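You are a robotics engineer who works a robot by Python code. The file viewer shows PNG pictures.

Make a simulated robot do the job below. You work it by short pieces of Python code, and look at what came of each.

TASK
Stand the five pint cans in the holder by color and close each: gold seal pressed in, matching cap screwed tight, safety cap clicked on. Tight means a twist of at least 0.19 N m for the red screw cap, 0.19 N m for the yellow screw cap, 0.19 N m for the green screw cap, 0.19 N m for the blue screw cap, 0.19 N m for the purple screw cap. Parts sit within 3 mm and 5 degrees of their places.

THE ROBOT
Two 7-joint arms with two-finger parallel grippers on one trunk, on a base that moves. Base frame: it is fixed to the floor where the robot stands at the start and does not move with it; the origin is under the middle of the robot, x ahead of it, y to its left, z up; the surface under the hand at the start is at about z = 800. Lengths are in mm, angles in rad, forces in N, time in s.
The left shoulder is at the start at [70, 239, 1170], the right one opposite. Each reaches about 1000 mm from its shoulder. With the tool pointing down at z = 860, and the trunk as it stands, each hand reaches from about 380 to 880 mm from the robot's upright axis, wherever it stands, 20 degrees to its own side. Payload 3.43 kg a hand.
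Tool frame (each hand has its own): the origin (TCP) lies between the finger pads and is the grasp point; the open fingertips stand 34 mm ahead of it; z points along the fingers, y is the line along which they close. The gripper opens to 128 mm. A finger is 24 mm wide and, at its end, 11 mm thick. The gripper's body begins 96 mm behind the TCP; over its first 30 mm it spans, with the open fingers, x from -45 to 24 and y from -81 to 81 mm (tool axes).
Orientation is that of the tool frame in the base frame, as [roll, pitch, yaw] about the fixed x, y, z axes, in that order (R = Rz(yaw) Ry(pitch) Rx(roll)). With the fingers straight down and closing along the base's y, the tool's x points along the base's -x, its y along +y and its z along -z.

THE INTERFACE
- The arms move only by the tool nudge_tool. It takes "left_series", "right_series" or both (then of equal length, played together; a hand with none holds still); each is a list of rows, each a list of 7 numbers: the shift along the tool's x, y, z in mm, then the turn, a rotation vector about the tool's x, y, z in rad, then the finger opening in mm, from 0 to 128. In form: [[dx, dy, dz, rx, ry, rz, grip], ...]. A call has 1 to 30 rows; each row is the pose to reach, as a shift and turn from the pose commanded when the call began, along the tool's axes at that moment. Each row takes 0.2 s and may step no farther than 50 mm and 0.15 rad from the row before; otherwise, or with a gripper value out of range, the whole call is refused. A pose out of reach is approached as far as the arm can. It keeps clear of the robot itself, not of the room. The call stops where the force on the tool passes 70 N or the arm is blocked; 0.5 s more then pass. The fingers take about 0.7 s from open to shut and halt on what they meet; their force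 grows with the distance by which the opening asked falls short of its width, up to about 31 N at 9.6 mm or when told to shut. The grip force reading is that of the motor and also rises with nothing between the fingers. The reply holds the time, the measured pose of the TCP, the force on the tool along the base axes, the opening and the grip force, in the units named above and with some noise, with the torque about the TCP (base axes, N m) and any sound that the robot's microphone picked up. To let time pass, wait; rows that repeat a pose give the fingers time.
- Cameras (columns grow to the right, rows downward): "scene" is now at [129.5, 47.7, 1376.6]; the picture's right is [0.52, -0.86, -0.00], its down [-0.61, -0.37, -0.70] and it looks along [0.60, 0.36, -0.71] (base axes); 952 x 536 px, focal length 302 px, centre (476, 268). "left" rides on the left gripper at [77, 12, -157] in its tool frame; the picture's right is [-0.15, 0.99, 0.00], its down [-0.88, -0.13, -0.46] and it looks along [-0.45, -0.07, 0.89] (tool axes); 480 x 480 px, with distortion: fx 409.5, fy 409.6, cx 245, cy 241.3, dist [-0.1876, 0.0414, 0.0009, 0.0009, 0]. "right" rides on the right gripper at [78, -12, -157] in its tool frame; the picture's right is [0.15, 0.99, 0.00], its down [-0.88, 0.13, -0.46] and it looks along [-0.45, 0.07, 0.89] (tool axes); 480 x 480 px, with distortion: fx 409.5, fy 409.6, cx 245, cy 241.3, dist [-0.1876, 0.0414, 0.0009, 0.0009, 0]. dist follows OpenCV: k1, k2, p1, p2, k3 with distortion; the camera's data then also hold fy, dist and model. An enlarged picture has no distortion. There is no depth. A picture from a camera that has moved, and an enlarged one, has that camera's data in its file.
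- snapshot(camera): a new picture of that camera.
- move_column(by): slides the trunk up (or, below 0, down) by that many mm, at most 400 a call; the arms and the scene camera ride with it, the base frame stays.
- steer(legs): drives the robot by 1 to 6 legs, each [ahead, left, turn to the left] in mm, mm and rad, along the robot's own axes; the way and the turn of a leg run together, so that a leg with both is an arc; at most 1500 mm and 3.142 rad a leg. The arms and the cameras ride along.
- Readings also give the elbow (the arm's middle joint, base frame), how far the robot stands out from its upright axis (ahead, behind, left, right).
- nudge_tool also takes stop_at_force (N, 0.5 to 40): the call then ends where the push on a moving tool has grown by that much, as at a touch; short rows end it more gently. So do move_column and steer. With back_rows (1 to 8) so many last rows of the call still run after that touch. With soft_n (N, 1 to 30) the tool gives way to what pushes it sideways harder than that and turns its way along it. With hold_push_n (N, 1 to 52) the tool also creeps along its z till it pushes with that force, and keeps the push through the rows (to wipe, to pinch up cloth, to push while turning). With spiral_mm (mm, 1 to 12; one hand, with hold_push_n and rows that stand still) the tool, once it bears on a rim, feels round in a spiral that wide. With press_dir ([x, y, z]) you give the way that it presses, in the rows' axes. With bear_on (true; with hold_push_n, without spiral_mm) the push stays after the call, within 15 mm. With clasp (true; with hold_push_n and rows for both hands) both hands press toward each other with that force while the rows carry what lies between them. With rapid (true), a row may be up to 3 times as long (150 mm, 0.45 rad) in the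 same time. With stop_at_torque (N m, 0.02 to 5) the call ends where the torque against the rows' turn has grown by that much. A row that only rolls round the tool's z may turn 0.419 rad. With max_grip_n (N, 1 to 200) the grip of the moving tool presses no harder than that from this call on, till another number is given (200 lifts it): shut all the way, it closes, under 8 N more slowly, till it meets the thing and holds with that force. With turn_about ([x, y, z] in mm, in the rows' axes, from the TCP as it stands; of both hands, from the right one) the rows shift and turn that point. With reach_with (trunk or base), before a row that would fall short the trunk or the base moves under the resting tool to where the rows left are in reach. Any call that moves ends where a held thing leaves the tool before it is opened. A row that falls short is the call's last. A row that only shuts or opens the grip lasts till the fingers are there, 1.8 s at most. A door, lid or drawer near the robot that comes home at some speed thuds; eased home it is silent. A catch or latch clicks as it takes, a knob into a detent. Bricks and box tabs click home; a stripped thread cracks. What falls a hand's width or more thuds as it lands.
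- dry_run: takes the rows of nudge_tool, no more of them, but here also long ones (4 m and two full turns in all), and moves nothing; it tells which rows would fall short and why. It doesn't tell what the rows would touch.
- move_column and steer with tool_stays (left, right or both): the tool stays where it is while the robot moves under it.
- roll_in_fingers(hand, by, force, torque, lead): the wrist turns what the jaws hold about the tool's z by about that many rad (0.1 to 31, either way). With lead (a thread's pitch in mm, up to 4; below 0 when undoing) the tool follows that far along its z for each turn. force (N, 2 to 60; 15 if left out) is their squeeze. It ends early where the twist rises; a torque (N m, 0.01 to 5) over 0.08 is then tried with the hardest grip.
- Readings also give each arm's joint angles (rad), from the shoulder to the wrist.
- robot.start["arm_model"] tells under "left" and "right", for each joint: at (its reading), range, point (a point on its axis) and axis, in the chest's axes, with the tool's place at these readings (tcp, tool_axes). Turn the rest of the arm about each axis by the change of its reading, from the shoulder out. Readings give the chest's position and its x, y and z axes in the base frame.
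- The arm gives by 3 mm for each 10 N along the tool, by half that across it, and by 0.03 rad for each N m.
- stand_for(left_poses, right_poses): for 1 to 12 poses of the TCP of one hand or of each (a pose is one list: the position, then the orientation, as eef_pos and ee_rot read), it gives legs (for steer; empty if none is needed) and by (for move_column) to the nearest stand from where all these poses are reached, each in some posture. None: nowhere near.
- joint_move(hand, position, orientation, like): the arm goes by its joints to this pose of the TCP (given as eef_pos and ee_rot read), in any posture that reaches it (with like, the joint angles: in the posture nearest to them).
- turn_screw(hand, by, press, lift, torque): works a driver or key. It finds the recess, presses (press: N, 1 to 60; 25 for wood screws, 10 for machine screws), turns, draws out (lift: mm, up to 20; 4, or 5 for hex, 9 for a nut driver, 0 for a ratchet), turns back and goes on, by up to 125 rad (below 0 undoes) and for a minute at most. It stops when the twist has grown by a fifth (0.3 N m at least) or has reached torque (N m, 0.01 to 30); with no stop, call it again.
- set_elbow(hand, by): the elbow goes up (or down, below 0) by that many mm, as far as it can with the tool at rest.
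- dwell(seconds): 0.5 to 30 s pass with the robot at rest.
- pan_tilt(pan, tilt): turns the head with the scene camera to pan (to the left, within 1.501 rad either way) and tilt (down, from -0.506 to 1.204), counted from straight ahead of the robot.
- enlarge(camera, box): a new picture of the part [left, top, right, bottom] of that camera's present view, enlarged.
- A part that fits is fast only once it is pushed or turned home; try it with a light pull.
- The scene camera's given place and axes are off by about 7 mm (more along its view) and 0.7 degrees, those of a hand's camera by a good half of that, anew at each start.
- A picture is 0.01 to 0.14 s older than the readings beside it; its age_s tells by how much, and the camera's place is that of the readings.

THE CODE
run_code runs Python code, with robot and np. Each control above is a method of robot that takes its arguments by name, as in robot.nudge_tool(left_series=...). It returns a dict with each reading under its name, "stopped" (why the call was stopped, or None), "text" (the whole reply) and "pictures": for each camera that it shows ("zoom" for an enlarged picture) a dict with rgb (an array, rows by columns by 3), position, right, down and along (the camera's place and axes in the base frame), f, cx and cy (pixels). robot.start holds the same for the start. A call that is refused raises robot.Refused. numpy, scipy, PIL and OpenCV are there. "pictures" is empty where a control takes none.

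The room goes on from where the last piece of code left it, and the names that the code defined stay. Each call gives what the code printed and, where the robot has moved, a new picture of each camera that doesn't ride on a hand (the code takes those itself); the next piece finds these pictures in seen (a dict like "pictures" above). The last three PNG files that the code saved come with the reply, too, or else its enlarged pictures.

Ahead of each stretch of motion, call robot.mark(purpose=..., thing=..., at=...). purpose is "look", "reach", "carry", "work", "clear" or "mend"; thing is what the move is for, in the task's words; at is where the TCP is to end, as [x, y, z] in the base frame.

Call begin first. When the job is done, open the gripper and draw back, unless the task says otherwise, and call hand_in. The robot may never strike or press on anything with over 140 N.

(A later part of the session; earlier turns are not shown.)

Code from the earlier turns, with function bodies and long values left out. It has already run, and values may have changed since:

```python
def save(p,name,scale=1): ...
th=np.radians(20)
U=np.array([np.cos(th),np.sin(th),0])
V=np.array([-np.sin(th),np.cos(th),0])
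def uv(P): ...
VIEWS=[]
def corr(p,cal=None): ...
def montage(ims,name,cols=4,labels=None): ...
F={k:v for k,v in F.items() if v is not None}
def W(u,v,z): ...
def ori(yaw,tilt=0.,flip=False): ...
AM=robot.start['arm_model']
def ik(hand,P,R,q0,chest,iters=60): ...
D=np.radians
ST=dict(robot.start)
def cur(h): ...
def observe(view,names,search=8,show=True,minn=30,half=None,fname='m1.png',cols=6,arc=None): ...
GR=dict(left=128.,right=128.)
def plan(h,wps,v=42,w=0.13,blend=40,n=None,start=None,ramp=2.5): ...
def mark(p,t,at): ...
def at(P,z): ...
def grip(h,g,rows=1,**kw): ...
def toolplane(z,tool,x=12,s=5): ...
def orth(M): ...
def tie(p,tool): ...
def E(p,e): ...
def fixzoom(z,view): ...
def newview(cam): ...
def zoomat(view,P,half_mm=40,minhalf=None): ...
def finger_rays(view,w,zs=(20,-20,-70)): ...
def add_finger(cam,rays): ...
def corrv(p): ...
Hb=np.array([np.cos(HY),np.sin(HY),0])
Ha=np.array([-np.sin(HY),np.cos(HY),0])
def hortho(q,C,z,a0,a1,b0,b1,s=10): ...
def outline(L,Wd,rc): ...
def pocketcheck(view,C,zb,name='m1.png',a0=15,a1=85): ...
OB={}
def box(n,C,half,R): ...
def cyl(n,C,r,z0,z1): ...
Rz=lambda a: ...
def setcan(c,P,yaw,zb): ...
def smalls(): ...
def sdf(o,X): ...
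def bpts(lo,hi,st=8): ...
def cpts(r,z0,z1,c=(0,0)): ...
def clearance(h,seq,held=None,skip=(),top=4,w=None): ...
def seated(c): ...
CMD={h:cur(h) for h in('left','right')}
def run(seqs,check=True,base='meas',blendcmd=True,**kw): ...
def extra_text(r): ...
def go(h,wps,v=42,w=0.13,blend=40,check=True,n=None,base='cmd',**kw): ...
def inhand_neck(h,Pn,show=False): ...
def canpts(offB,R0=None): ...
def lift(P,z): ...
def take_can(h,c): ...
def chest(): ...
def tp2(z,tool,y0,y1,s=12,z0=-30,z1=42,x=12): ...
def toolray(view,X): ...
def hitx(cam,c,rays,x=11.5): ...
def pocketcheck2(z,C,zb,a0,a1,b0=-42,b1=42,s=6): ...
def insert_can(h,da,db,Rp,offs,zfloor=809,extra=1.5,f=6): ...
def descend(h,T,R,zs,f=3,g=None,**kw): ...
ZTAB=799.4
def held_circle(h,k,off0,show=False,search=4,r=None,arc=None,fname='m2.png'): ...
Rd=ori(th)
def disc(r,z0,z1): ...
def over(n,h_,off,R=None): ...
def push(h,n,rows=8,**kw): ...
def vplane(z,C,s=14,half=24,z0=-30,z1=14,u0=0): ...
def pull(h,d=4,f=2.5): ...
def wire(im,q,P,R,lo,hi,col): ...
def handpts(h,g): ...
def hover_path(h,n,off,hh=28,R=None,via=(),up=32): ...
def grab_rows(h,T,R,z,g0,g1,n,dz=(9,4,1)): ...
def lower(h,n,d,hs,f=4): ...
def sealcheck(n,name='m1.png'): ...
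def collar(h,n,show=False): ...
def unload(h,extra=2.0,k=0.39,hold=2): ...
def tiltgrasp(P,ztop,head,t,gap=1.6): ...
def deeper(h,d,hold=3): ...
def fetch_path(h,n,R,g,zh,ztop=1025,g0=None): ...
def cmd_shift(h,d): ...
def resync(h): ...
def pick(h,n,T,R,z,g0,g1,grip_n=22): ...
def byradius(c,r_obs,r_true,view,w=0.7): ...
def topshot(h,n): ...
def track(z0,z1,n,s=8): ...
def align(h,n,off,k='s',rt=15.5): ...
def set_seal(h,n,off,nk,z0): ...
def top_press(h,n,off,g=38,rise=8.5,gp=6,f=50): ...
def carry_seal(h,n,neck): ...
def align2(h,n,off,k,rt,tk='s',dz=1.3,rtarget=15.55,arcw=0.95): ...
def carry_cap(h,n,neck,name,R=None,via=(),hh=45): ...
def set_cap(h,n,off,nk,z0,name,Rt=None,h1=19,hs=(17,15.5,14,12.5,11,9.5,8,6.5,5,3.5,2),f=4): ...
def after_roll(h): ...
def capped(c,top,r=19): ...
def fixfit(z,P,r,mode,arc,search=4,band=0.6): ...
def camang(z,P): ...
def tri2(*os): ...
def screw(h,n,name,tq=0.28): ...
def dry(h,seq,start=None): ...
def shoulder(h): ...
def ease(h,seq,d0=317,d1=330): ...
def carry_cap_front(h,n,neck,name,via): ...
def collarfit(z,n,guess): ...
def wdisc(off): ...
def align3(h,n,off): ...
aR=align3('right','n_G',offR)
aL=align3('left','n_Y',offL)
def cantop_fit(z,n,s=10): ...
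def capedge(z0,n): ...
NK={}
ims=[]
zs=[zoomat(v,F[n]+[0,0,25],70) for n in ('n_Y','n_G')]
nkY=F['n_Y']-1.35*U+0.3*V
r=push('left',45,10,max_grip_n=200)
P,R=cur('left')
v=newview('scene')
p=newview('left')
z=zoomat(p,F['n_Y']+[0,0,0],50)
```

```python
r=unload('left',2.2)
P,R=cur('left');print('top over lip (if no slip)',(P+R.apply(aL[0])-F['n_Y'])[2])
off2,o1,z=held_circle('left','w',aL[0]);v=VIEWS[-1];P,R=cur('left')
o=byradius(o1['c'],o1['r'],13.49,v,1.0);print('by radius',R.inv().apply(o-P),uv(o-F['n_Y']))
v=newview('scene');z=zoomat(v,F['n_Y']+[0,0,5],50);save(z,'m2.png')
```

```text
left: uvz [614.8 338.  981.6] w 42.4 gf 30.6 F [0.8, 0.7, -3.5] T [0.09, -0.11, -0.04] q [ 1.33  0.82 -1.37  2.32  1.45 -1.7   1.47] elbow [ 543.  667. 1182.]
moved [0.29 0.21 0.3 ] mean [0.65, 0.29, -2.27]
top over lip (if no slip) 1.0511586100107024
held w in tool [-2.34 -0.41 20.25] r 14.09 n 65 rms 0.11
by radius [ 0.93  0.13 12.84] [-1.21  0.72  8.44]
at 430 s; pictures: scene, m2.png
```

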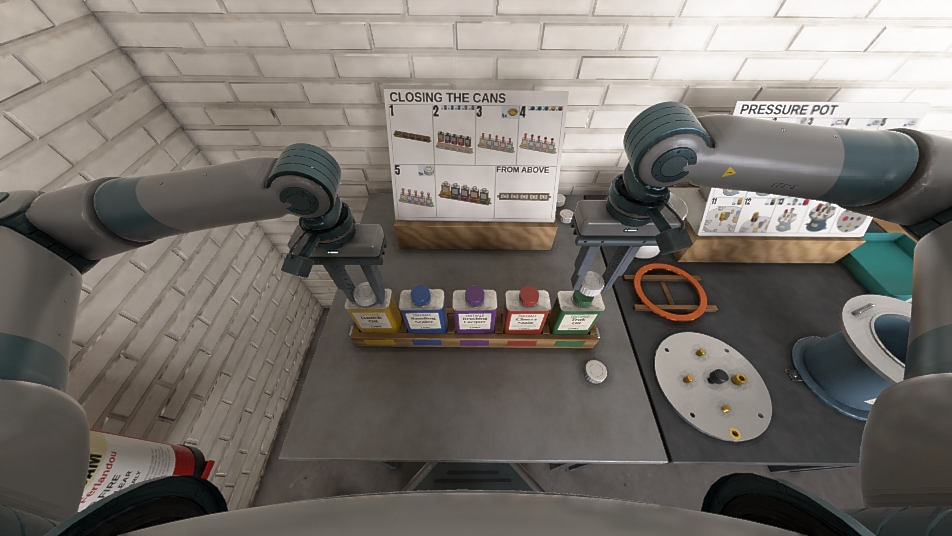

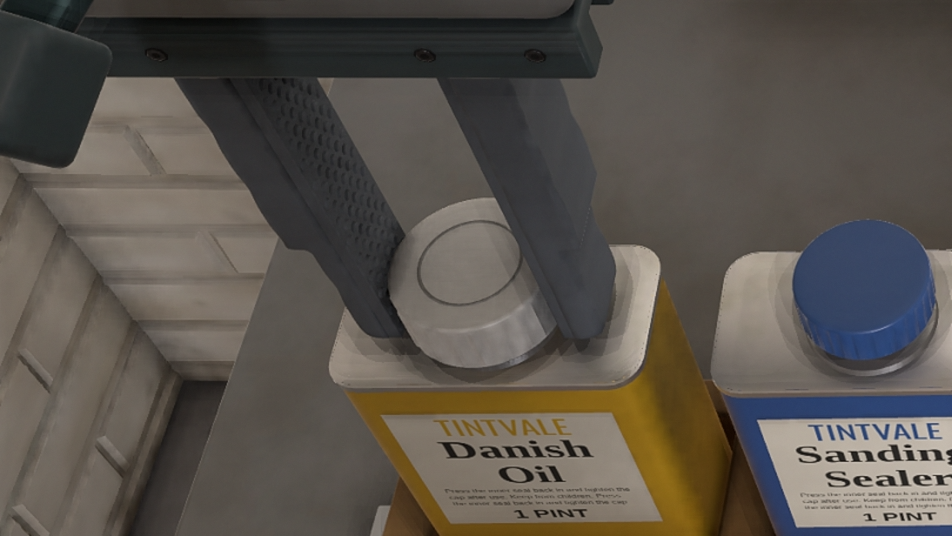

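```python
for k,o in OB.items(): print(k,o)
for n in ['w_r','w_1','w_2']: print(n,uv(F[n]))
```

```text
can_r ('b', array([566.73, 233.11, 875.2 ]), array([43. , 23. , 67.5]), Rotation.from_matrix(array([[-0.33, -0.94,  0.  ],
                            [ 0.94, -0.33,  0.  ],
                            [ 0.  ,  0.  ,  1.  ]])))
neck_r ('c', array([566.73, 233.11, 952.9 ]), 19, 10.899999999999977)
can_p ('b', array([530.62, 331.99, 875.2 ]), array([43. , 23. , 67.5]), Rotation.from_matrix(array([[-0.33, -0.94,  0.  ],
                            [ 0.94, -0.33,  0.  ],
                            [ 0.  ,  0.  ,  1.  ]])))
neck_p ('c', array([530.62, 331.99, 952.9 ]), 19, 10.899999999999977)
can_b ('b', array([496.5 , 429.48, 875.2 ]), array([43. , 23. , 67.5]), Rotation.from_matrix(array([[-0.33, -0.94,  0.  ],
                            [ 0.94, -0.33,  0.  ],
                            [ 0.  ,  0.  ,  1.  ]])))
neck_b ('c', array([496.5 , 429.48, 952.9 ]), 19, 10.899999999999977)
can_y ('b', array([462.64, 527.48, 875.2 ]), array([43. , 23. , 67.5]), Rotation.from_matrix(array([[-0.33, -0.94,  0.  ],
                            [ 0.94, -0.33,  0.  ],
                            [ 0.  ,  0.  ,  1.  ]])))
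neck_y ('c', array([462.64, 527.48, 952.9 ]), 19, 10.899999999999977)
can_g ('b', array([599.87, 134.79, 875.2 ]), array([43. , 23. , 67.5]), Rotation.from_matrix(array([[-0.33, -0.94,  0.  ],
                            [ 0.94, -0.33,  0.  ],
                            [ 0.  ,  0.  ,  1.  ]])))
neck_g ('c', array([599.87, 134.79, 952.9 ]), 19, 10.899999999999977)
holder ('b', array([530.69, 330.43, 821.65]), array([ 37. , 267. ,  22.3]), Rotation.from_matrix(array([[ 0.94, -0.33,  0.  ],
                            [ 0.33,  0.94,  0.  ],
                            [ 0.  ,  0.  ,  1.  ]])))
table ('b', array([697.25, 253.78, 779.4 ]), array([376., 900.,  20.]), Rotation.from_matrix(array([[ 0.94, -0.34,  0.  ],
                            [ 0.34,  0.94,  0.  ],
                            [ 0.  ,  0.  ,  1.  ]])))
block ('b', array([881.82, 457.17, 846.  ]), array([116., 216.,  47.]), Rotation.from_matrix(array([[ 0.94, -0.34,  0.  ],
                            [ 0.34,  0.94,  0.  ],
                            [ 0.  ,  0.  ,  1.  ]])))
board ('b', array([ 860.55,  448.36, 1025.7 ]), array([  4., 212., 151.]), Rotation.from_matrix(array([[ 0.81, -0.34,  0.47],
                            [ 0.3 ,  0.94,  0.17],
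                            [-0.5 ,  0.  ,  0.87]])))
wall ('b', array([1122.93,  408.71, 1200.  ]), array([  50., 2000., 1200.]), Rotation.from_matrix(array([[ 0.94, -0.34,  0.  ],
                            [ 0.34,  0.94,  0.  ],
                            [ 0.  ,  0.  ,  1.  ]])))
pot ('c', array([975.42,  -4.67, 882.25]), 70, 77.75)
w_r ('c', array([528.37,  58.26, 808.95]), 22, 9.54595302035375)
w_1 ('c', array([1057.82,  234.74,  808.95]), 22, 9.54595302035375)
w_2 ('c', array([989.53, 196.41, 808.95]), 22, 9.54595302035375)
w_r [ 516.43 -125.96  818.49]
w_1 [1074.31 -141.21  818.49]
w_2 [ 997.03 -153.87  818.49]
at 430 s; pictures: none, as the robot has not moved
```

```python
import io,contextlib
def quiet(f,*a,**k):
    with contextlib.redirect_stdout(io.StringIO()): return f(*a,**k)
def tg(P,head,t,gap=1.6,back=0):
    "tilted grasp: the lowest finger corner 'gap' over the table; the finger's end face centred 'back' short of the part's axis"
    R=ori(head,t);tip=R.apply([0,0,34]);cor=min(R.apply([12,0,34])[2],R.apply([-12,0,34])[2])
    T=at(P,ZTAB+gap-cor)-at(tip,0)-back*np.array([np.cos(head),np.sin(head),0]);return T,R
print(ori(0,0.5).apply([12,0,34]),ori(0,0.5).apply([-12,0,34]))
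S=W(231,-104,1246)
q0=np.array(ST['right_joint angles']);chs=chest()
for n in ('w_2','w_1'):
    print(n)
    for t in (12,16,20,24,28,32,36,40):
        row=[]
        for hd in (-10,0,10,18,26,34):
            T,R=tg(F[n],th+D(hd),D(t))
            c=quiet(clearance,'right',[(T,R,56)],skip=('table',n)+(('w_2',) if n=='w_1' else ()))
            d=np.linalg.norm(T+R.apply([0,0,-236])-S)
            q,e,pts=ik('right',T,R,q0,chs,150)
            row.append(f'{hd:3d}: c{c:5.1f} d{d:4.0f} e{e:3.0f} q7{q[6]:5.2f}')
        print(t,' | '.join(row))
```

```text
[  5.77   0.   -35.59] [ 26.83   0.   -24.08]
w_2
12 -10: c 10.8 d 734 e  0 q7-2.51 |   0: c  2.2 d 734 e  0 q7-2.71 |  10: c 11.7 d 735 e  0 q7-2.92 |  18: c 16.2 d 738 e 80 q7-2.97 |  26: c 19.2 d 741 e238 q7-2.94 |  34: c 13.9 d 746 e346 q7-2.93
16 -10: c  2.6 d 717 e  0 q7-2.41 |   0: c  1.9 d 717 e  0 q7-2.62 |  10: c 11.1 d 719 e  0 q7-2.84 |  18: c 16.2 d 722 e 59 q7-2.91 |  26: c 20.2 d 727 e223 q7-2.90 |  34: c  9.9 d 733 e332 q7-2.91
20 -10: c -3.2 d 701 e  0 q7-2.32 |   0: c  1.9 d 701 e  0 q7-2.53 |  10: c 11.1 d 704 e  0 q7-2.76 |  18: c 16.9 d 708 e  0 q7-2.96 |  26: c 23.9 d 714 e178 q7-2.93 |  34: c  8.1 d 722 e334 q7-2.91
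24 -10: c -3.8 d 686 e  0 q7-2.22 |   0: c  1.9 d 686 e  0 q7-2.44 |  10: c 11.6 d 689 e  0 q7-2.69 |  18: c 19.3 d 694 e  0 q7-2.90 |  26: c 17.0 d 702 e133 q7-2.95 |  34: c  7.8 d 711 e281 q7-2.92
28 -10: c -2.6 d 673 e  0 q7-2.13 |   0: c  1.9 d 672 e  0 q7-2.35 |  10: c 12.9 d 676 e  0 q7-2.61 |  18: c 18.3 d 682 e  0 q7-2.84 |  26: c 10.2 d 690 e119 q7-2.89 |  34: c  7.6 d 701 e253 q7-2.93
32 -10: c -4.0 d 660 e  0 q7-2.04 |   0: c  1.9 d 659 e  0 q7-2.26 |  10: c 13.9 d 664 e  0 q7-2.53 |  18: c 15.3 d 671 e  0 q7-2.78 |  26: c  4.4 d 680 e 95 q7-2.83 |  34: c -0.6 d 693 e211 q7-2.97
36 -10: c -3.8 d 648 e  0 q7-1.95 |   0: c  1.9 d 648 e  0 q7-2.17 |  10: c 14.7 d 653 e  0 q7-2.44 |  18: c 13.6 d 661 e  0 q7-2.71 |  26: c -0.2 d 672 e  0 q7-2.97 |  34: c -8.0 d 686 e197 q7-2.94
40 -10: c -4.0 d 638 e  0 q7-1.86 |   0: c -0.1 d 638 e  0 q7-2.08 |  10: c 15.5 d 643 e  0 q7-2.35 |  18: c 12.8 d 652 e  0 q7-2.62 |  26: c -3.6 d 664 e  0 q7-2.97 |  34: c-14.4 d 680 e 69 q7-1.29
w_1
12 -10: c  2.6 d 808 e 42 q7-2.82 |   0: c  7.2 d 808 e 44 q7-2.95 |  10: c  7.5 d 809 e252 q7-2.93 |  18: c  8.7 d 812 e234 q7-2.96 |  26: c 10.8 d 815 e391 q7-2.94 |  34: c 13.5 d 819 e493 q7-2.92
16 -10: c  0.6 d 792 e 29 q7-2.69 |   0: c  7.2 d 791 e 29 q7-2.90 |  10: c  8.1 d 793 e215 q7-2.97 |  18: c  9.7 d 796 e283 q7-2.95 |  26: c 12.2 d 801 e355 q7-2.96 |  34: c 13.6 d 806 e469 q7-2.91
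20 -10: c -1.7 d 776 e  4 q7-2.81 |   0: c  7.2 d 775 e  6 q7-2.96 |  10: c  8.6 d 777 e147 q7-2.88 |  18: c 10.7 d 781 e115 q7-2.96 |  26: c 12.3 d 787 e382 q7-2.84 |  34: c 13.7 d 794 e439 q7-2.92
24 -10: c -3.6 d 760 e  0 q7-2.59 |   0: c  7.2 d 759 e  0 q7-2.82 |  10: c  9.2 d 762 e 19 q7-2.93 |  18: c 11.7 d 767 e174 q7-2.96 |  26: c 12.5 d 774 e303 q7-2.95 |  34: c  4.5 d 783 e424 q7-2.93
28 -10: c -2.8 d 746 e  0 q7-2.44 |   0: c  7.2 d 745 e  0 q7-2.68 |  10: c  9.7 d 748 e  0 q7-2.96 |  18: c 11.9 d 754 e182 q7-2.91 |  26: c 12.6 d 762 e270 q7-2.96 |  34: c -3.9 d 773 e383 q7-2.96
32 -10: c -3.7 d 733 e  0 q7-2.31 |   0: c  7.2 d 732 e  0 q7-2.56 |  10: c 10.3 d 736 e  0 q7-2.86 |  18: c 12.0 d 742 e120 q7-2.91 |  26: c 10.5 d 752 e238 q7-2.96 |  34: c-13.5 d 763 e358 q7-2.97
36 -10: c -4.7 d 721 e  0 q7-2.19 |   0: c  6.1 d 720 e  0 q7-2.44 |  10: c  7.2 d 724 e  0 q7-2.76 |  18: c 12.2 d 731 e 49 q7-2.88 |  26: c  8.8 d 742 e211 q7-2.96 |  34: c-19.2 d 755 e351 q7-2.93
40 -10: c -5.6 d 711 e  0 q7-2.07 |   0: c -0.1 d 709 e  0 q7-2.32 |  10: c  4.9 d 714 e  0 q7-2.65 |  18: c 12.3 d 722 e  0 q7-2.97 |  26: c  8.1 d 734 e186 q7-2.95 |  34: c-22.4 d 749 e 33 q7-1.43
at 430 s; pictures: none, as the robot has not moved
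```

```python
print(np.round(AM['right']['range'],2))
for n in ('n_P','n_B'):
    for t in (14,32):
        for hd in (10,0,-15,-30,-45,-60):
            T,R=tg(F[n],th+D(hd),D(t));T=T+[0,0,(960.3+8-19)-ZTAB]
            q,e,pts=ik('right',T,R,q0,chs,200)
            print(n,t,hd,'e',round(e),'q',q.round(2),'elbow',uv(pts[3]).round(),'wrist',uv(pts[5]).round())
```

```text
[[-1.15  2.97]
 [-0.4   2.57]
 [-2.57  2.57]
 [ 0.03  2.51]
 [-2.86  2.86]
 [-2.01  2.01]
 [-3.    3.  ]]
n_P 14 10 e 0 q [ 1.48  0.3  -1.6   2.29 -1.91  1.64 -1.34] elbow [ 655. -202. 1214.] wrist [ 548.  119. 1216.]
n_P 14 0 e 0 q [ 1.49  0.27 -1.61  2.27 -1.89  1.68 -1.15] elbow [ 658. -189. 1217.] wrist [ 547.  131. 1216.]
n_P 14 -15 e 0 q [ 1.5   0.23 -1.62  2.23 -1.85  1.72 -0.89] elbow [ 661. -172. 1220.] wrist [ 549.  147. 1216.]
n_P 14 -30 e 0 q [ 1.5   0.2  -1.62  2.18 -1.8   1.76 -0.64] elbow [ 663. -158. 1222.] wrist [ 556.  163. 1216.]
n_P 14 -45 e 0 q [ 1.5   0.17 -1.61  2.13 -1.75  1.79 -0.41] elbow [ 664. -147. 1222.] wrist [ 566.  177. 1216.]
n_P 14 -60 e 0 q [ 1.5   0.16 -1.61  2.07 -1.7   1.8  -0.18] elbow [ 664. -140. 1221.] wrist [ 580.  187. 1216.]
n_P 32 10 e 0 q [ 1.45  0.24 -1.71  2.48 -2.27  1.82 -1.13] elbow [ 658. -176. 1197.] wrist [ 471.  106. 1186.]
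n_P 32 0 e 1 q [ 1.48  0.17 -1.73  2.43 -2.2   1.88 -0.93] elbow [ 663. -146. 1207.] wrist [ 469.  130. 1186.]
n_P 32 -15 e 0 q [ 1.5   0.08 -1.73  2.34 -2.08  1.96 -0.67] elbow [ 665. -110. 1214.] wrist [ 474.  168. 1186.]
n_P 32 -30 e 0 q [ 1.57  0.01 -1.78  2.23 -1.92  1.93 -0.41] elbow [ 666.  -80. 1244.] wrist [ 488.  202. 1186.]
n_P 32 -45 e 0 q [ 1.61 -0.03 -1.8   2.11 -1.77  1.9  -0.21] elbow [ 664.  -60. 1261.] wrist [ 511.  232. 1186.]
n_P 32 -60 e 0 q [ 1.6  -0.05 -1.78  1.99 -1.66  1.92 -0.05] elbow [ 663.  -53. 1256.] wrist [ 541.  254. 1186.]
n_B 14 10 e 0 q [ 1.5   0.05 -1.61  2.06 -1.89  1.63 -1.3 ] elbow [ 665.  -95. 1220.] wrist [ 549.  222. 1216.]
n_B 14 0 e 0 q [ 1.51  0.02 -1.62  2.04 -1.87  1.67 -1.13] elbow [ 665.  -84. 1222.] wrist [ 548.  234. 1216.]
n_B 14 -15 e 0 q [ 1.51 -0.01 -1.62  1.99 -1.83  1.71 -0.88] elbow [ 664.  -68. 1224.] wrist [ 550.  251. 1216.]
n_B 14 -30 e 0 q [ 1.51 -0.04 -1.62  1.94 -1.79  1.74 -0.64] elbow [ 663.  -55. 1226.] wrist [ 557.  266. 1216.]
n_B 14 -45 e 0 q [ 1.51 -0.07 -1.62  1.88 -1.74  1.77 -0.42] elbow [ 661.  -45. 1226.] wrist [ 567.  280. 1216.]
n_B 14 -60 e 0 q [ 1.51 -0.08 -1.61  1.82 -1.68  1.79 -0.19] elbow [ 660.  -38. 1225.] wrist [ 581.  290. 1216.]
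n_B 32 10 e 0 q [ 1.49 -0.01 -1.72  2.24 -2.21  1.78 -1.08] elbow [ 663.  -69. 1214.] wrist [ 473.  209. 1186.]
n_B 32 0 e 0 q [ 1.51 -0.07 -1.73  2.18 -2.15  1.84 -0.91] elbow [ 661.  -44. 1220.] wrist [ 470.  234. 1186.]
n_B 32 -15 e 1 q [ 1.52 -0.14 -1.73  2.08 -2.03  1.91 -0.69] elbow [ 656.  -13. 1225.] wrist [ 475.  270. 1186.]
n_B 32 -30 e 0 q [ 1.52 -0.2  -1.72  1.95 -1.92  1.96 -0.49] elbow [ 650.   10. 1228.] wrist [ 490.  305. 1186.]
n_B 32 -45 e 0 q [ 1.56 -0.24 -1.75  1.82 -1.78  1.94 -0.3 ] elbow [ 645.   29. 1243.] wrist [ 512.  335. 1186.]
n_B 32 -60 e 0 q [ 1.57 -0.27 -1.75  1.69 -1.67  1.95 -0.13] elbow [ 641.   40. 1245.] wrist [ 542.  358. 1186.]
at 430 s; pictures: none, as the robot has not moved
```

```python
v=newview('scene');q=corr(v)
def ray(q,px,py):
    d=np.array(q['right'])*(px-q['cx'])/q['f']+np.array(q['down'])*(py-q['cy'])/q['f']+np.array(q['along']);return np.array(q['position']),d
for px,py in ((120,48),(185,145),(300,285)):
    o,d=ray(q,px,py);s=(1147-uv(o)[0])/(d@U);print('wall corner',uv(o+s*d))
ql=np.array(ST['left_joint angles'])
for T in ((600,560,1040),(560,540,1050),(640,560,1050),(620,540,1060)):
    q_,e,pts=ik('left',W(*T),Rd,ql,chest(),200);print(T,round(e),q_.round(2),'elbow',uv(pts[3]).round())
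```

```text
wall corner [1147.    967.02 1200.46]
wall corner [1147.    999.55  955.34]
wall corner [1147.    993.41  214.38]
(600, 560, 1040) 0 [ 1.37  1.37 -1.27  2.21  1.6  -1.68  0.83] elbow [ 351.  785. 1240.]
(560, 540, 1050) 0 [ 1.39  1.41 -1.25  2.34  1.64 -1.69  0.93] elbow [ 335.  789. 1245.]
(640, 560, 1050) 0 [ 1.4   1.29 -1.27  2.09  1.6  -1.71  0.79] elbow [ 383.  775. 1238.]
(620, 540, 1060) 0 [ 1.42  1.29 -1.26  2.17  1.63 -1.73  0.88] elbow [ 383.  775. 1241.]
at 430 s; pictures: none, as the robot has not moved
```

```python
capped('y',9,22)
PARK=W(620,560,1055)
mark('clear','safety cap for the yellow can',PARK)
P,R=CMD['left']
seq=[(P,R,58.)]
GR['left']=58.
seq+=plan('left',[(at(P,1040),Rd,58),(PARK,Rd,58)],blend=35,start=CMD['left'])
clearance('left',seq,skip=('neck_y',))
r=run({'left':seq},base='cmd')
v=newview('scene');z=zoomat(v,F['n_Y']+[0,0,-5],45);save(z,'m2.png')
```

```text
clear: [((4.9, 0), ('fingers', 'can_y')), ((20.9, 0), ('fingers', 'can_b')), ((44.4, 0), ('fingers', 'neck_b')), ((103.6, 0), ('fingers', 'holder'))]
left: uvz [ 617.8  560.4 1056.4] w 57.7 gf 0.0 F [0.4, -0.2, -0.1] T [0.01, -0.02, -0.01] q [ 1.37  1.33 -1.21  2.17  1.62 -1.74  0.83] elbow [ 367.  780. 1238.]
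   err uvz [-2.2  0.4  1.4] rot(mrad) [-0.6  1.  -2.5]
   meas-cmd [-1.9  0.3  1.2] [-0.5  0.9 -2.1]
rows 10 t 434.9 stopped None
at 435 s; pictures: scene, m2.png
```

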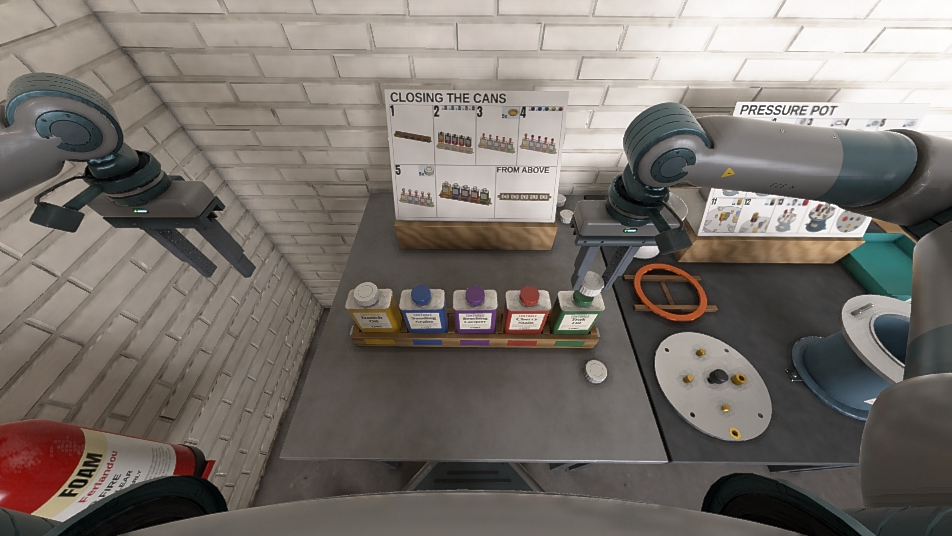

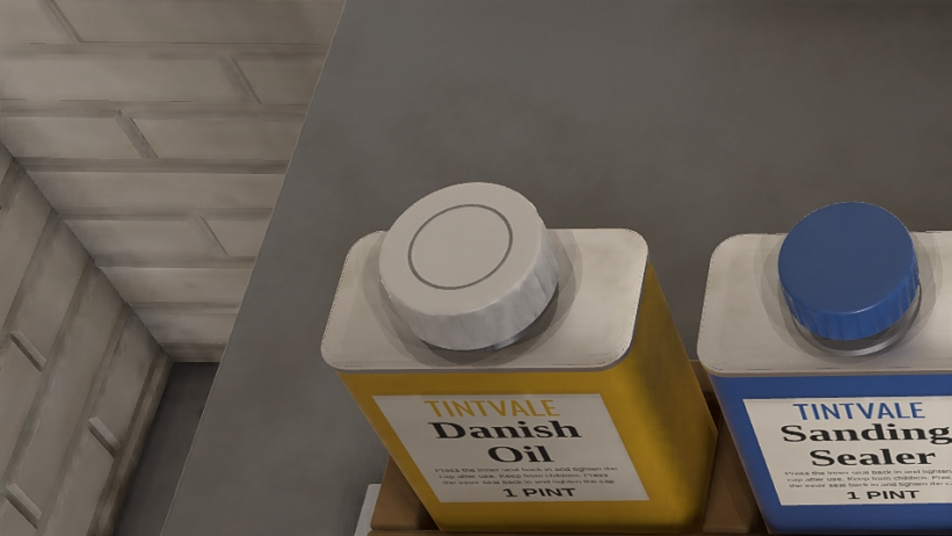

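```python
z0=topshot('right','n_G');oc=capedge(z0,'n_G');mid,fr,im=cantop_fit(z0,'n_G')
nkG=F['n_G']+(0.5*(uv(oc['cf']-F['n_G'])[0]+fr+23.55))*U+0.5*(mid+uv(oc['cf']-F['n_G'])[1])*V
print(uv(nkG-F['n_G']))
hh=set_cap('right','n_G',aR[0],nkG,z0,'safety cap for the green can',h1=28,hs=(26,24.5,23,21,19,17,15,13,11,9.5,8,6.5,5),f=4)
v=newview('scene');z=zoomat(v,F['n_G']+[0,0,5],50);save(z,'m2.png')
p=newview('right');z=zoomat(p,F['n_G']+[0,0,0],50);save(z,'m1.png')
```

```text
cap edge [  1.01  -1.96 -10.6 ] 19.0 68
ends 40.8 -45.4 len 86.2 mid -2.3 front [-23.5 -22.2]
[ 0.86 -2.13  0.  ]
right: uvz [ 611.   -80.8 1010.3] w 42.7 gf 21.3 F [-0.4, 0.9, 0.9] T [0.0, 0.02, -0.01] q [ 1.5   0.87 -1.5   2.34 -1.6   1.61 -1.68] elbow [ 538. -411. 1235.]
   err uvz [0.3 0.1 1.5] rot(mrad) [ 1.6 -0.  -2.5]
   meas-cmd [ 0.1 -0.6  1.3] [ 2.  -0.  -3.5]
rows 5 t 436.7 stopped None
track [0.63 0.87 0.  ] 0.96
part-neck [-0.31 -0.72 29.49]
right: uvz [611.  -78.8 990.3] w 42.7 gf 21.1 F [-0.3, -0.1, -0.2] T [-0.01, 0.01, -0.01] q [ 1.46  0.87 -1.51  2.33 -1.64  1.6  -1.68] elbow [ 536. -409. 1222.]
   err uvz [-0.3  1.2  4.5] rot(mrad) [0. 0. 0.]
   meas-cmd [-0.2  0.5 -0. ] [ 1.7 -0.  -2.9]
rows 13 t 439.7 stopped stopped in row 13 (right hand): the force on the tool changed by as much as was asked; the commanded pose now lies on the row's line, as far along as the tool got
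height over lip 9.5
at 440 s; pictures: scene, m2.png, m1.png
```

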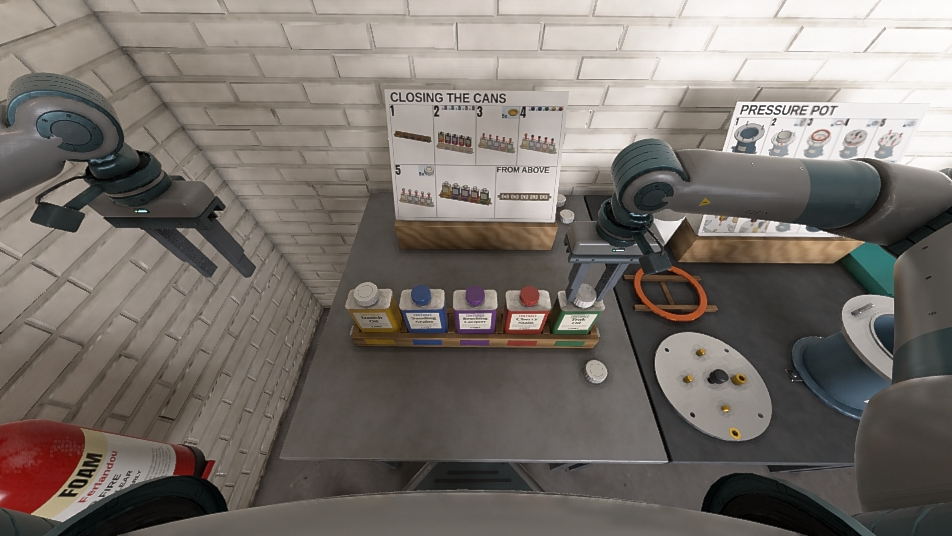

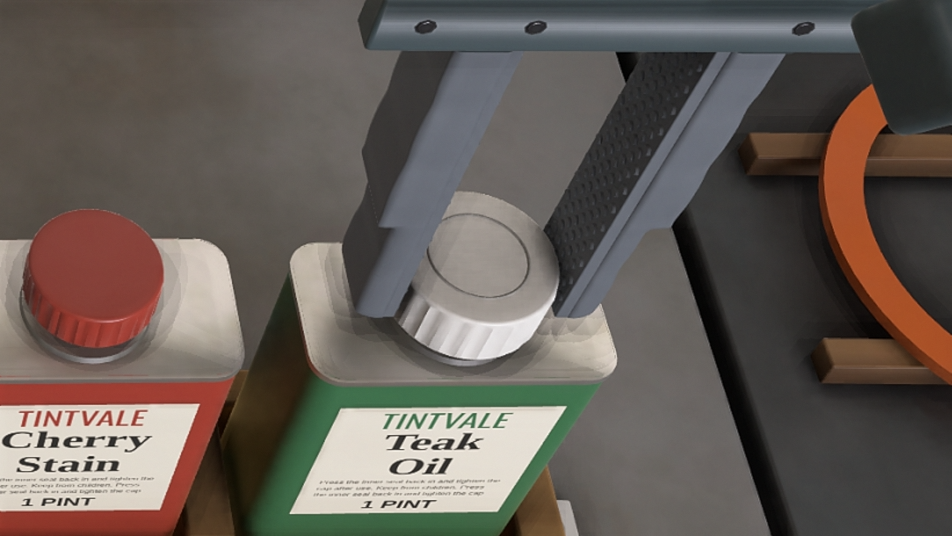

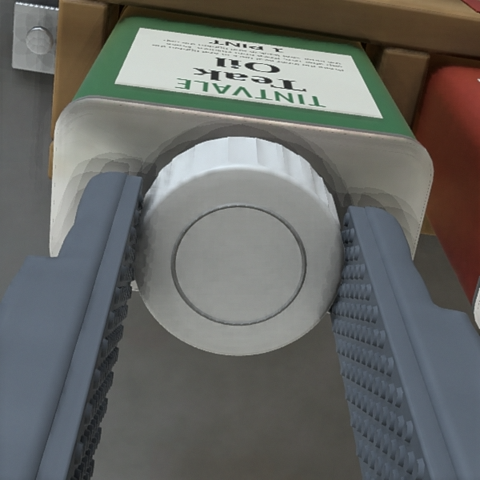

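```python
def wtop(h,n,off):
    off2,o1,z=quiet(held_circle,h,'w',off);v=VIEWS[-1];P,R=cur(h)
    o=byradius(o1['c'],o1['r'],13.49,v,1.0);print('cap top in tool',R.inv().apply(o-P),'from lip',uv(o-F[n]))
wtop('right','n_G',aR[0])
mark('work','safety cap for the green can',over('n_G',5,aR[0]))
r=push('right',40,10,max_grip_n=200)
if 'snap' in r['text']:
    r=unload('right',2.2)
wtop('right','n_G',aR[0])
v=newview('scene');z=zoomat(v,F['n_G']+[0,0,5],50);save(z,'m2.png')
```

```text
cap top in tool [ 0.05  0.25 20.5 ] from lip [ 1.14 -0.03  9.49]
right: uvz [612.  -79.4 987.5] w 42.7 gf 30.9 F [-1.0, -7.1, 37.7] T [-0.24, 0.03, 0.06] q [ 1.45  0.87 -1.52  2.32 -1.66  1.6  -1.69] elbow [ 539. -408. 1219.]
moved [ 0.97 -0.56 -2.8 ] t 442.1 stopped None
   >> heard: snap
right: uvz [611.4 -78.3 989.8] w 42.2 gf 29.3 F [0.9, 0.1, -4.5] T [-0.03, -0.07, -0.01] q [ 1.45  0.87 -1.51  2.33 -1.65  1.6  -1.68] elbow [ 541. -409. 1222.]
moved [-0.57  1.06  2.3 ] mean [0.21, -0.06, -3.32]
cap top in tool [-0.19  0.28 19.21] from lip [ 1.76  0.45 10.27]
at 443 s; pictures: scene, m2.png
```

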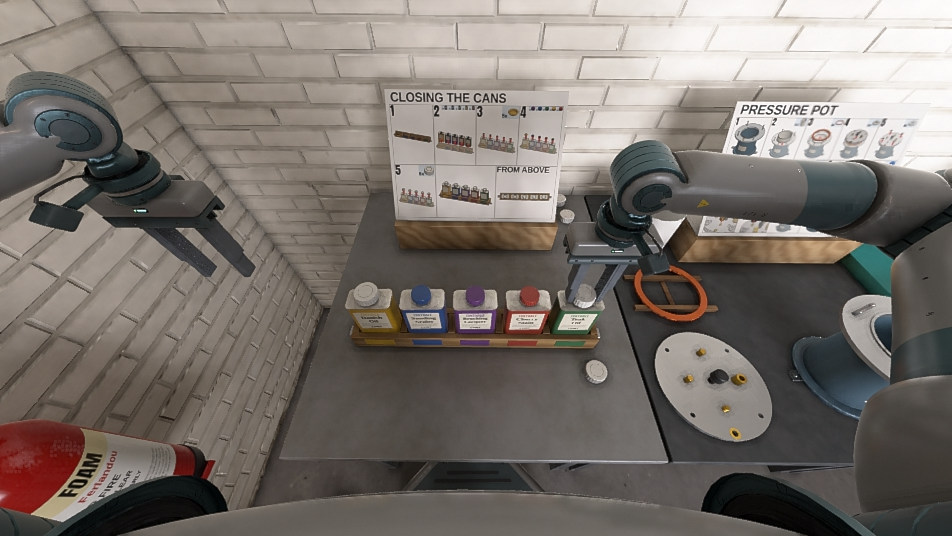

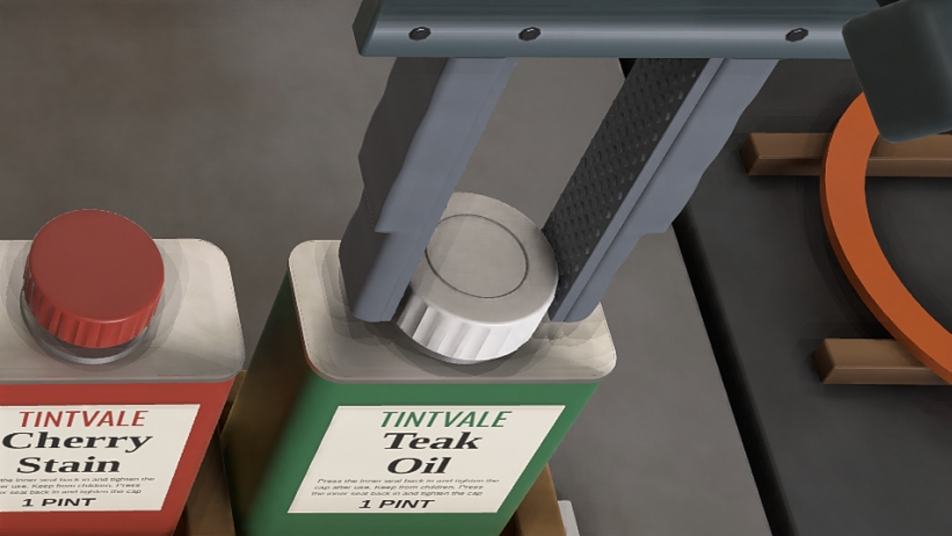

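```python
capped('g',9,22)
v=newview('scene');observe(v,['w_r'],show=False)
P,R=CMD['right'];Pm=cur('right')[0]
P1=P-[0,0,1.3]
GR['right']=57.
seq=[(P1,R,57.)]
seq+=plan('right',[(at(P,1028),Rd,57),(at(F['w_r'],1015),Rd,57),(at(F['w_r'],868),Rd,57)],blend=[16,55],start=(P1,R))
seq=ease('right',seq)
for s in seq: print(uv(s[0]).round(1),round(np.degrees((s[1]*Rd.inv()).magnitude()),1))
clearance('right',seq[3:],top=6);dry('right',seq)
```

```text
w_r 163 [ 0.2 -0. ] 13.49 72 | 
[611.2 -79.3 988.5] 0.0
[611.2 -79.3 996.8] 0.0
[ 609.3  -80.3 1021.2] 0.0
[ 575.8  -96.7 1023.2] 0.0
[ 540.1 -114.3 1013.5] 7.1
[ 518.7 -124.9  981.3] 11.8
[ 516.4 -126.   940.3] 10.5
[ 516.4 -126.   901. ] 7.8
[ 516.4 -126.   876.3] 4.8
[ 516.4 -126.   868. ] 3.3
clear: [((16.5, 6), ('fingers', 'w_r')), ((20.0, 0), ('fingers', 'neck_g')), ((20.5, 5), ('body', 'neck_g')), ((26.9, 6), ('body', 'can_g')), ((33.8, 6), ('fingers', 'table')), ((45.1, 6), ('fingers', 'holder'))]
dry: every row is in reach
at 443 s; pictures: scene, 852_zoom.png
```

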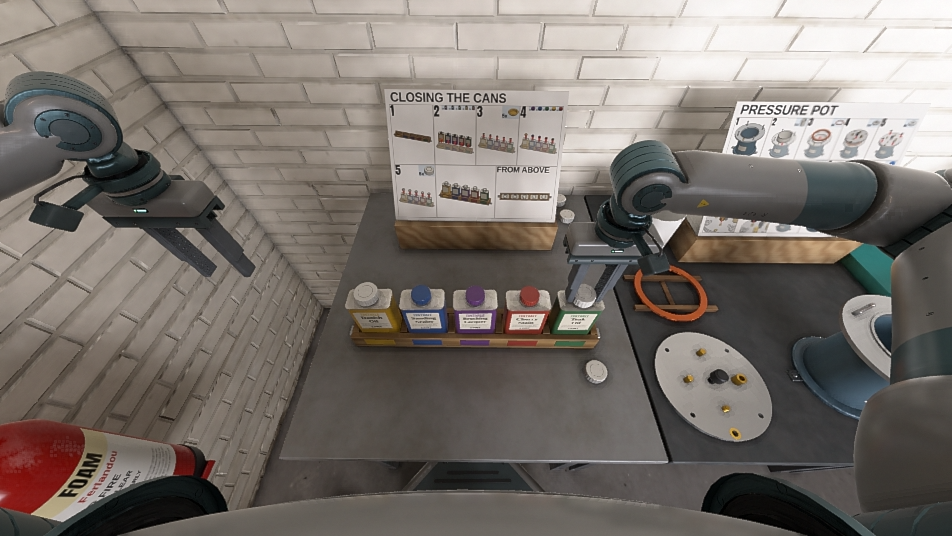

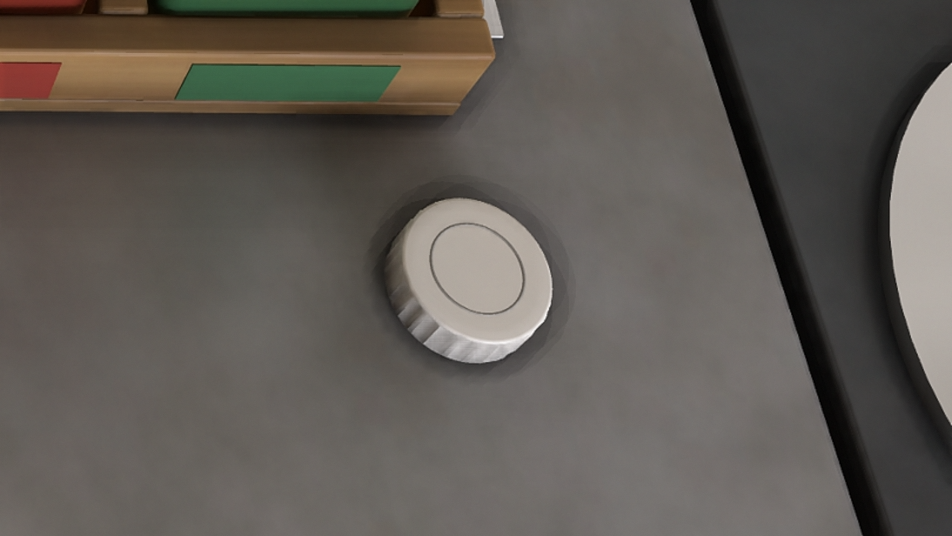

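```python
mark('reach','safety cap for the red can',at(F['w_r'],838.5))
r=run({'right':seq},base='cmd')
v=newview('right');res=observe(v,['w_r'])
print(uv(res['w_r']['c']-F['w_r']),uv(cur('right')[0]-F['w_r']))
save(v,'m2.png')
```

```text
right: uvz [ 515.4 -126.1  869.4] w 57.4 gf 0.1 F [0.0, 0.5, -0.2] T [0.01, -0.03, 0.02] q [ 1.18  1.04 -1.66  2.47 -1.98  1.47 -1.67] elbow [ 466. -455. 1155.]
   err uvz [-1.1 -0.1  1.4] rot(mrad) [ 1.9  2.1 -2.7]
   meas-cmd [-0.9 -0.1  1.2] [ 1.6  1.8 -2.3]
rows 10 t 445.7 stopped None
w_r 164 [0.6 0.2] 13.54 72 | 
[ 0.57 -0.03  0.  ] [-1.07 -0.1  50.91]
at 446 s; pictures: scene, m1.png, m2.png
```

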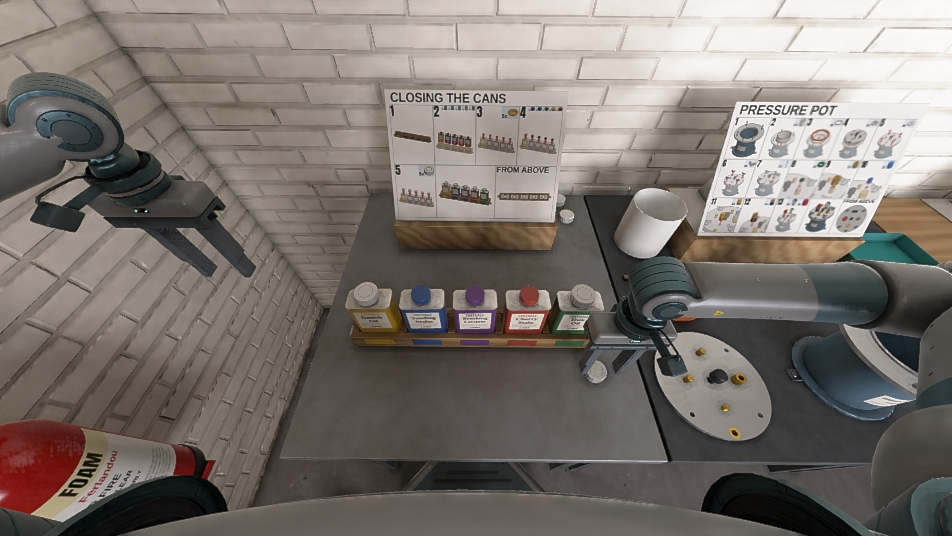

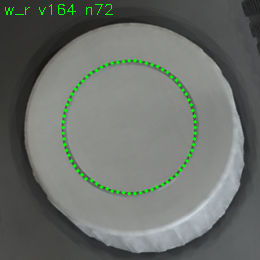

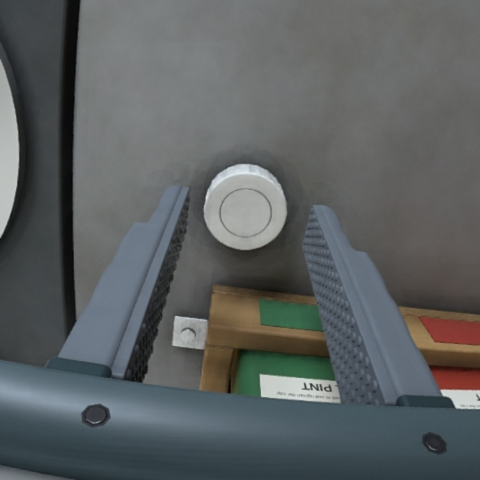

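```python
T=res['w_r']['c']
r=pick('right','w_r',T,Rd,838.5,56,53)
off,o,z=held_circle('right','w',[0,0,20.3]);offR=off
v=VIEWS[-1];P,R=cur('right');print(R.inv().apply(byradius(o['c'],o['r'],13.49,v,1.0)-P))
```

```text
right: uvz [ 518.5 -125.9  838. ] w 42.5 gf 20.6 F [0.2, 0.8, 0.0] T [0.01, 0.02, -0.01] q [ 1.1   1.02 -1.7   2.46 -2.13  1.44 -1.66] elbow [ 460. -452. 1137.]
   err uvz [ 1.5  0.1 -0.5] rot(mrad) [-0.6 -0.   6.5]
   meas-cmd [0.4 0.  0.6] [0.9 1.6 3.7]
rows 5 t 447.4 stopped None
held w in tool [ 0.84  0.4  20.3 ] r 13.62 n 72 rms 0.09
[ 1.57  0.28 18.73]
at 447 s; pictures: scene, 863_zoom.png
```

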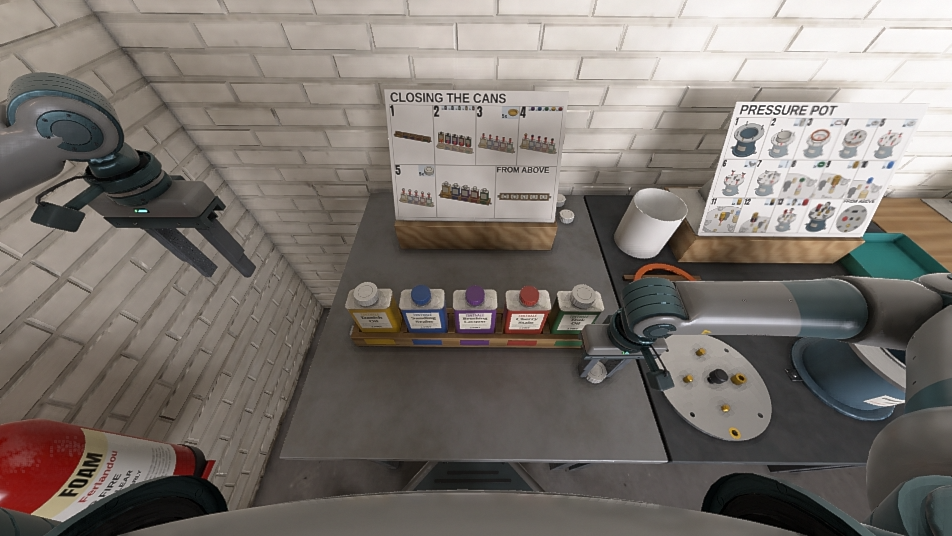

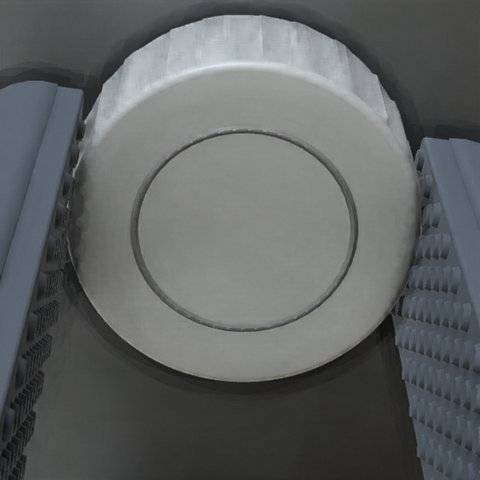

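```python
off=np.array([1.3,0.3,19.3])
P,R=CMD['right'];T=over('n_R',48,off)
seq=plan('right',[(at(P,880),Rd,0),(W(535,5,1030),Rd,0),(T,Rd,0)],blend=[30,55],start=CMD['right'])
seq=ease('right',seq)
for s in seq: print(uv(s[0]).round(1),round(np.degrees((s[1]*Rd.inv()).magnitude()),1))
c=clearance('right',seq[1:],held=wdisc(off),skip=('table',),top=5,w=43)
if c>12 and dry('right',seq):
    mark('carry','safety cap for the red can',over('n_R',8,off))
    r=run({'right':seq},base='cmd')
    off2,o1,z=held_circle('right','w',off);v=VIEWS[-1];P,R=cur('right')
    off=R.inv().apply(byradius(o1['c'],o1['r'],13.49,v,0.7)-P);print(off)
    z0=topshot('right','n_R');oc=capedge(z0,'n_R');mid,fr,im=cantop_fit(z0,'n_R')
    print('cantop u',fr+23.55,'v',mid,'part-F',uv(P+R.apply(off)-F['n_R']))
    montage([oc['vis'],z0['rgb']],'m1.png',2)
```

```text
[ 518.  -126.   845.6] 0.2
[ 518.2 -124.5  870.1] 3.3
[ 520.7 -105.4  903.6] 7.1
[524.2 -78.5 934.4] 8.1
[527.7 -51.5 965.2] 7.9
[531.5 -24.6 996. ] 6.2
[ 547.3    1.9 1022.2] 0.7
[ 581.7   16.8 1028.6] 0.0
[ 605.6   22.9 1027.9] 0.0
[ 613.6   24.9 1027.6] 0.0
clear: [((20.5, 0), ('body', 'neck_g')), ((25.5, 8), ('held', 'neck_r')), ((27.3, 0), ('body', 'can_g')), ((29.9, 8), ('fingers', 'neck_r')), ((33.3, 0), ('held', 'holder'))]
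dry: every row is in reach
right: uvz [ 614.6   27.  1025.2] w 42.5 gf 20.2 F [0.6, -0.1, 0.2] T [0.01, 0.0, 0.01] q [ 1.52  0.58 -1.47  2.26 -1.56  1.66 -1.46] elbow [ 612. -310. 1234.]
   err uvz [ 1.   2.1 -2.4] rot(mrad) [-2.6  2.  -3.5]
   meas-cmd [ 0.9  1.9 -2.1] [-2.3  1.8 -3.1]
rows 10 t 450.6 stopped None
held w in tool [ 1.31  0.3  19.3 ] r 13.53 n 72 rms 0.1
[ 1.46  0.27 18.96]
cap edge [  0.65   0.28 -10.6 ] 18.87 70
ends 43.2 -43.2 len 86.4 mid 0.0 front [-23.7 -22.6]
cantop u 0.40000000000000213 v 0.0 part-F [ 0.83  2.03 45.93]
at 451 s; pictures: scene, m1.png
```

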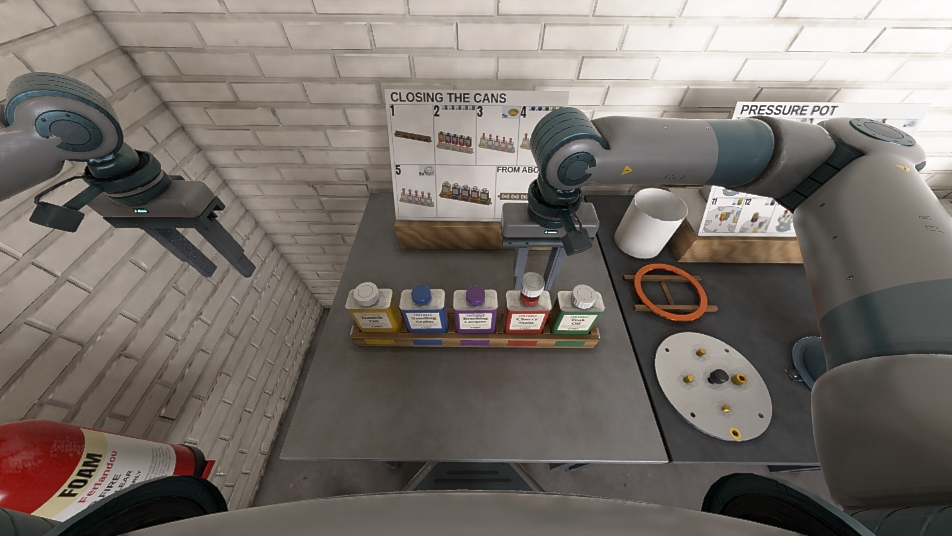

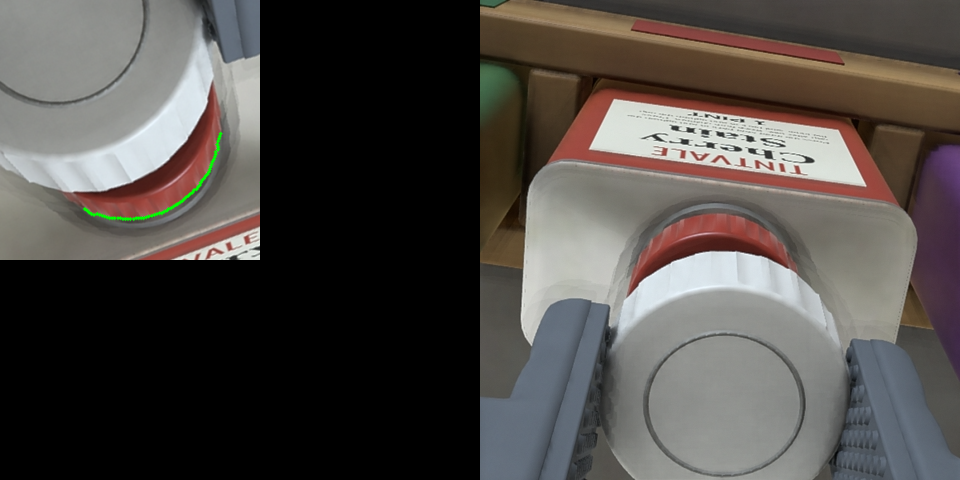

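```python
offR=off;nkR=F['n_R']+0.5*U+0.15*V
hh=set_cap('right','n_R',offR,nkR,z0,'safety cap for the red can',h1=28,hs=(26,24.5,23,21,19,17,15,13,11,9.5,8,6.5,5),f=4)
if hh is not None and hh<12:
    mark('work','safety cap for the red can',over('n_R',7,offR))
    r=push('right',40,10,max_grip_n=200)
    if 'snap' in r['text']: r=unload('right',1.2)
wtop('right','n_R',offR)
v=newview('scene');z=zoomat(v,F['n_R']+[0,0,5],60);save(z,'m2.png')
```

```text
right: uvz [ 612.7   22.6 1007.6] w 42.5 gf 21.0 F [0.2, 0.4, 0.6] T [0.0, 0.02, 0.02] q [ 1.48  0.59 -1.48  2.26 -1.61  1.64 -1.47] elbow [ 609. -318. 1221.]
   err uvz [-1.6 -2.5  0.3] rot(mrad) [ 0.6 -3.   6.5]
   meas-cmd [-0.6 -0.6 -1.6] [-1.5 -1.1  3.1]
rows 4 t 452.0 stopped None
track [-2.39 -0.97 -0.  ] 0.92
part-neck [ 0.88 -1.51 28.32]
right: uvz [ 613.1   24.5 1003.1] w 42.5 gf 21.1 F [0.5, 0.1, -0.2] T [-0.01, -0.03, 0.0] q [ 1.47  0.59 -1.49  2.27 -1.62  1.64 -1.47] elbow [ 612. -316. 1216.]
   err uvz [ 1.3  0.3 18.8] rot(mrad) [-1.2  1.  -2. ]
   meas-cmd [ 0.7 -0.2 -0. ] [-2.4 -0.1  1. ]
rows 13 t 453.8 stopped stopped in row 6 (right hand): the force on the tool changed by as much as was asked; the commanded pose now lies on the row's line, as far along as the tool got
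height over lip 23.8
cap top in tool [ 1.88  0.21 18.12] from lip [-0.98 -0.56 24.66]
at 454 s; pictures: scene, m2.png
```

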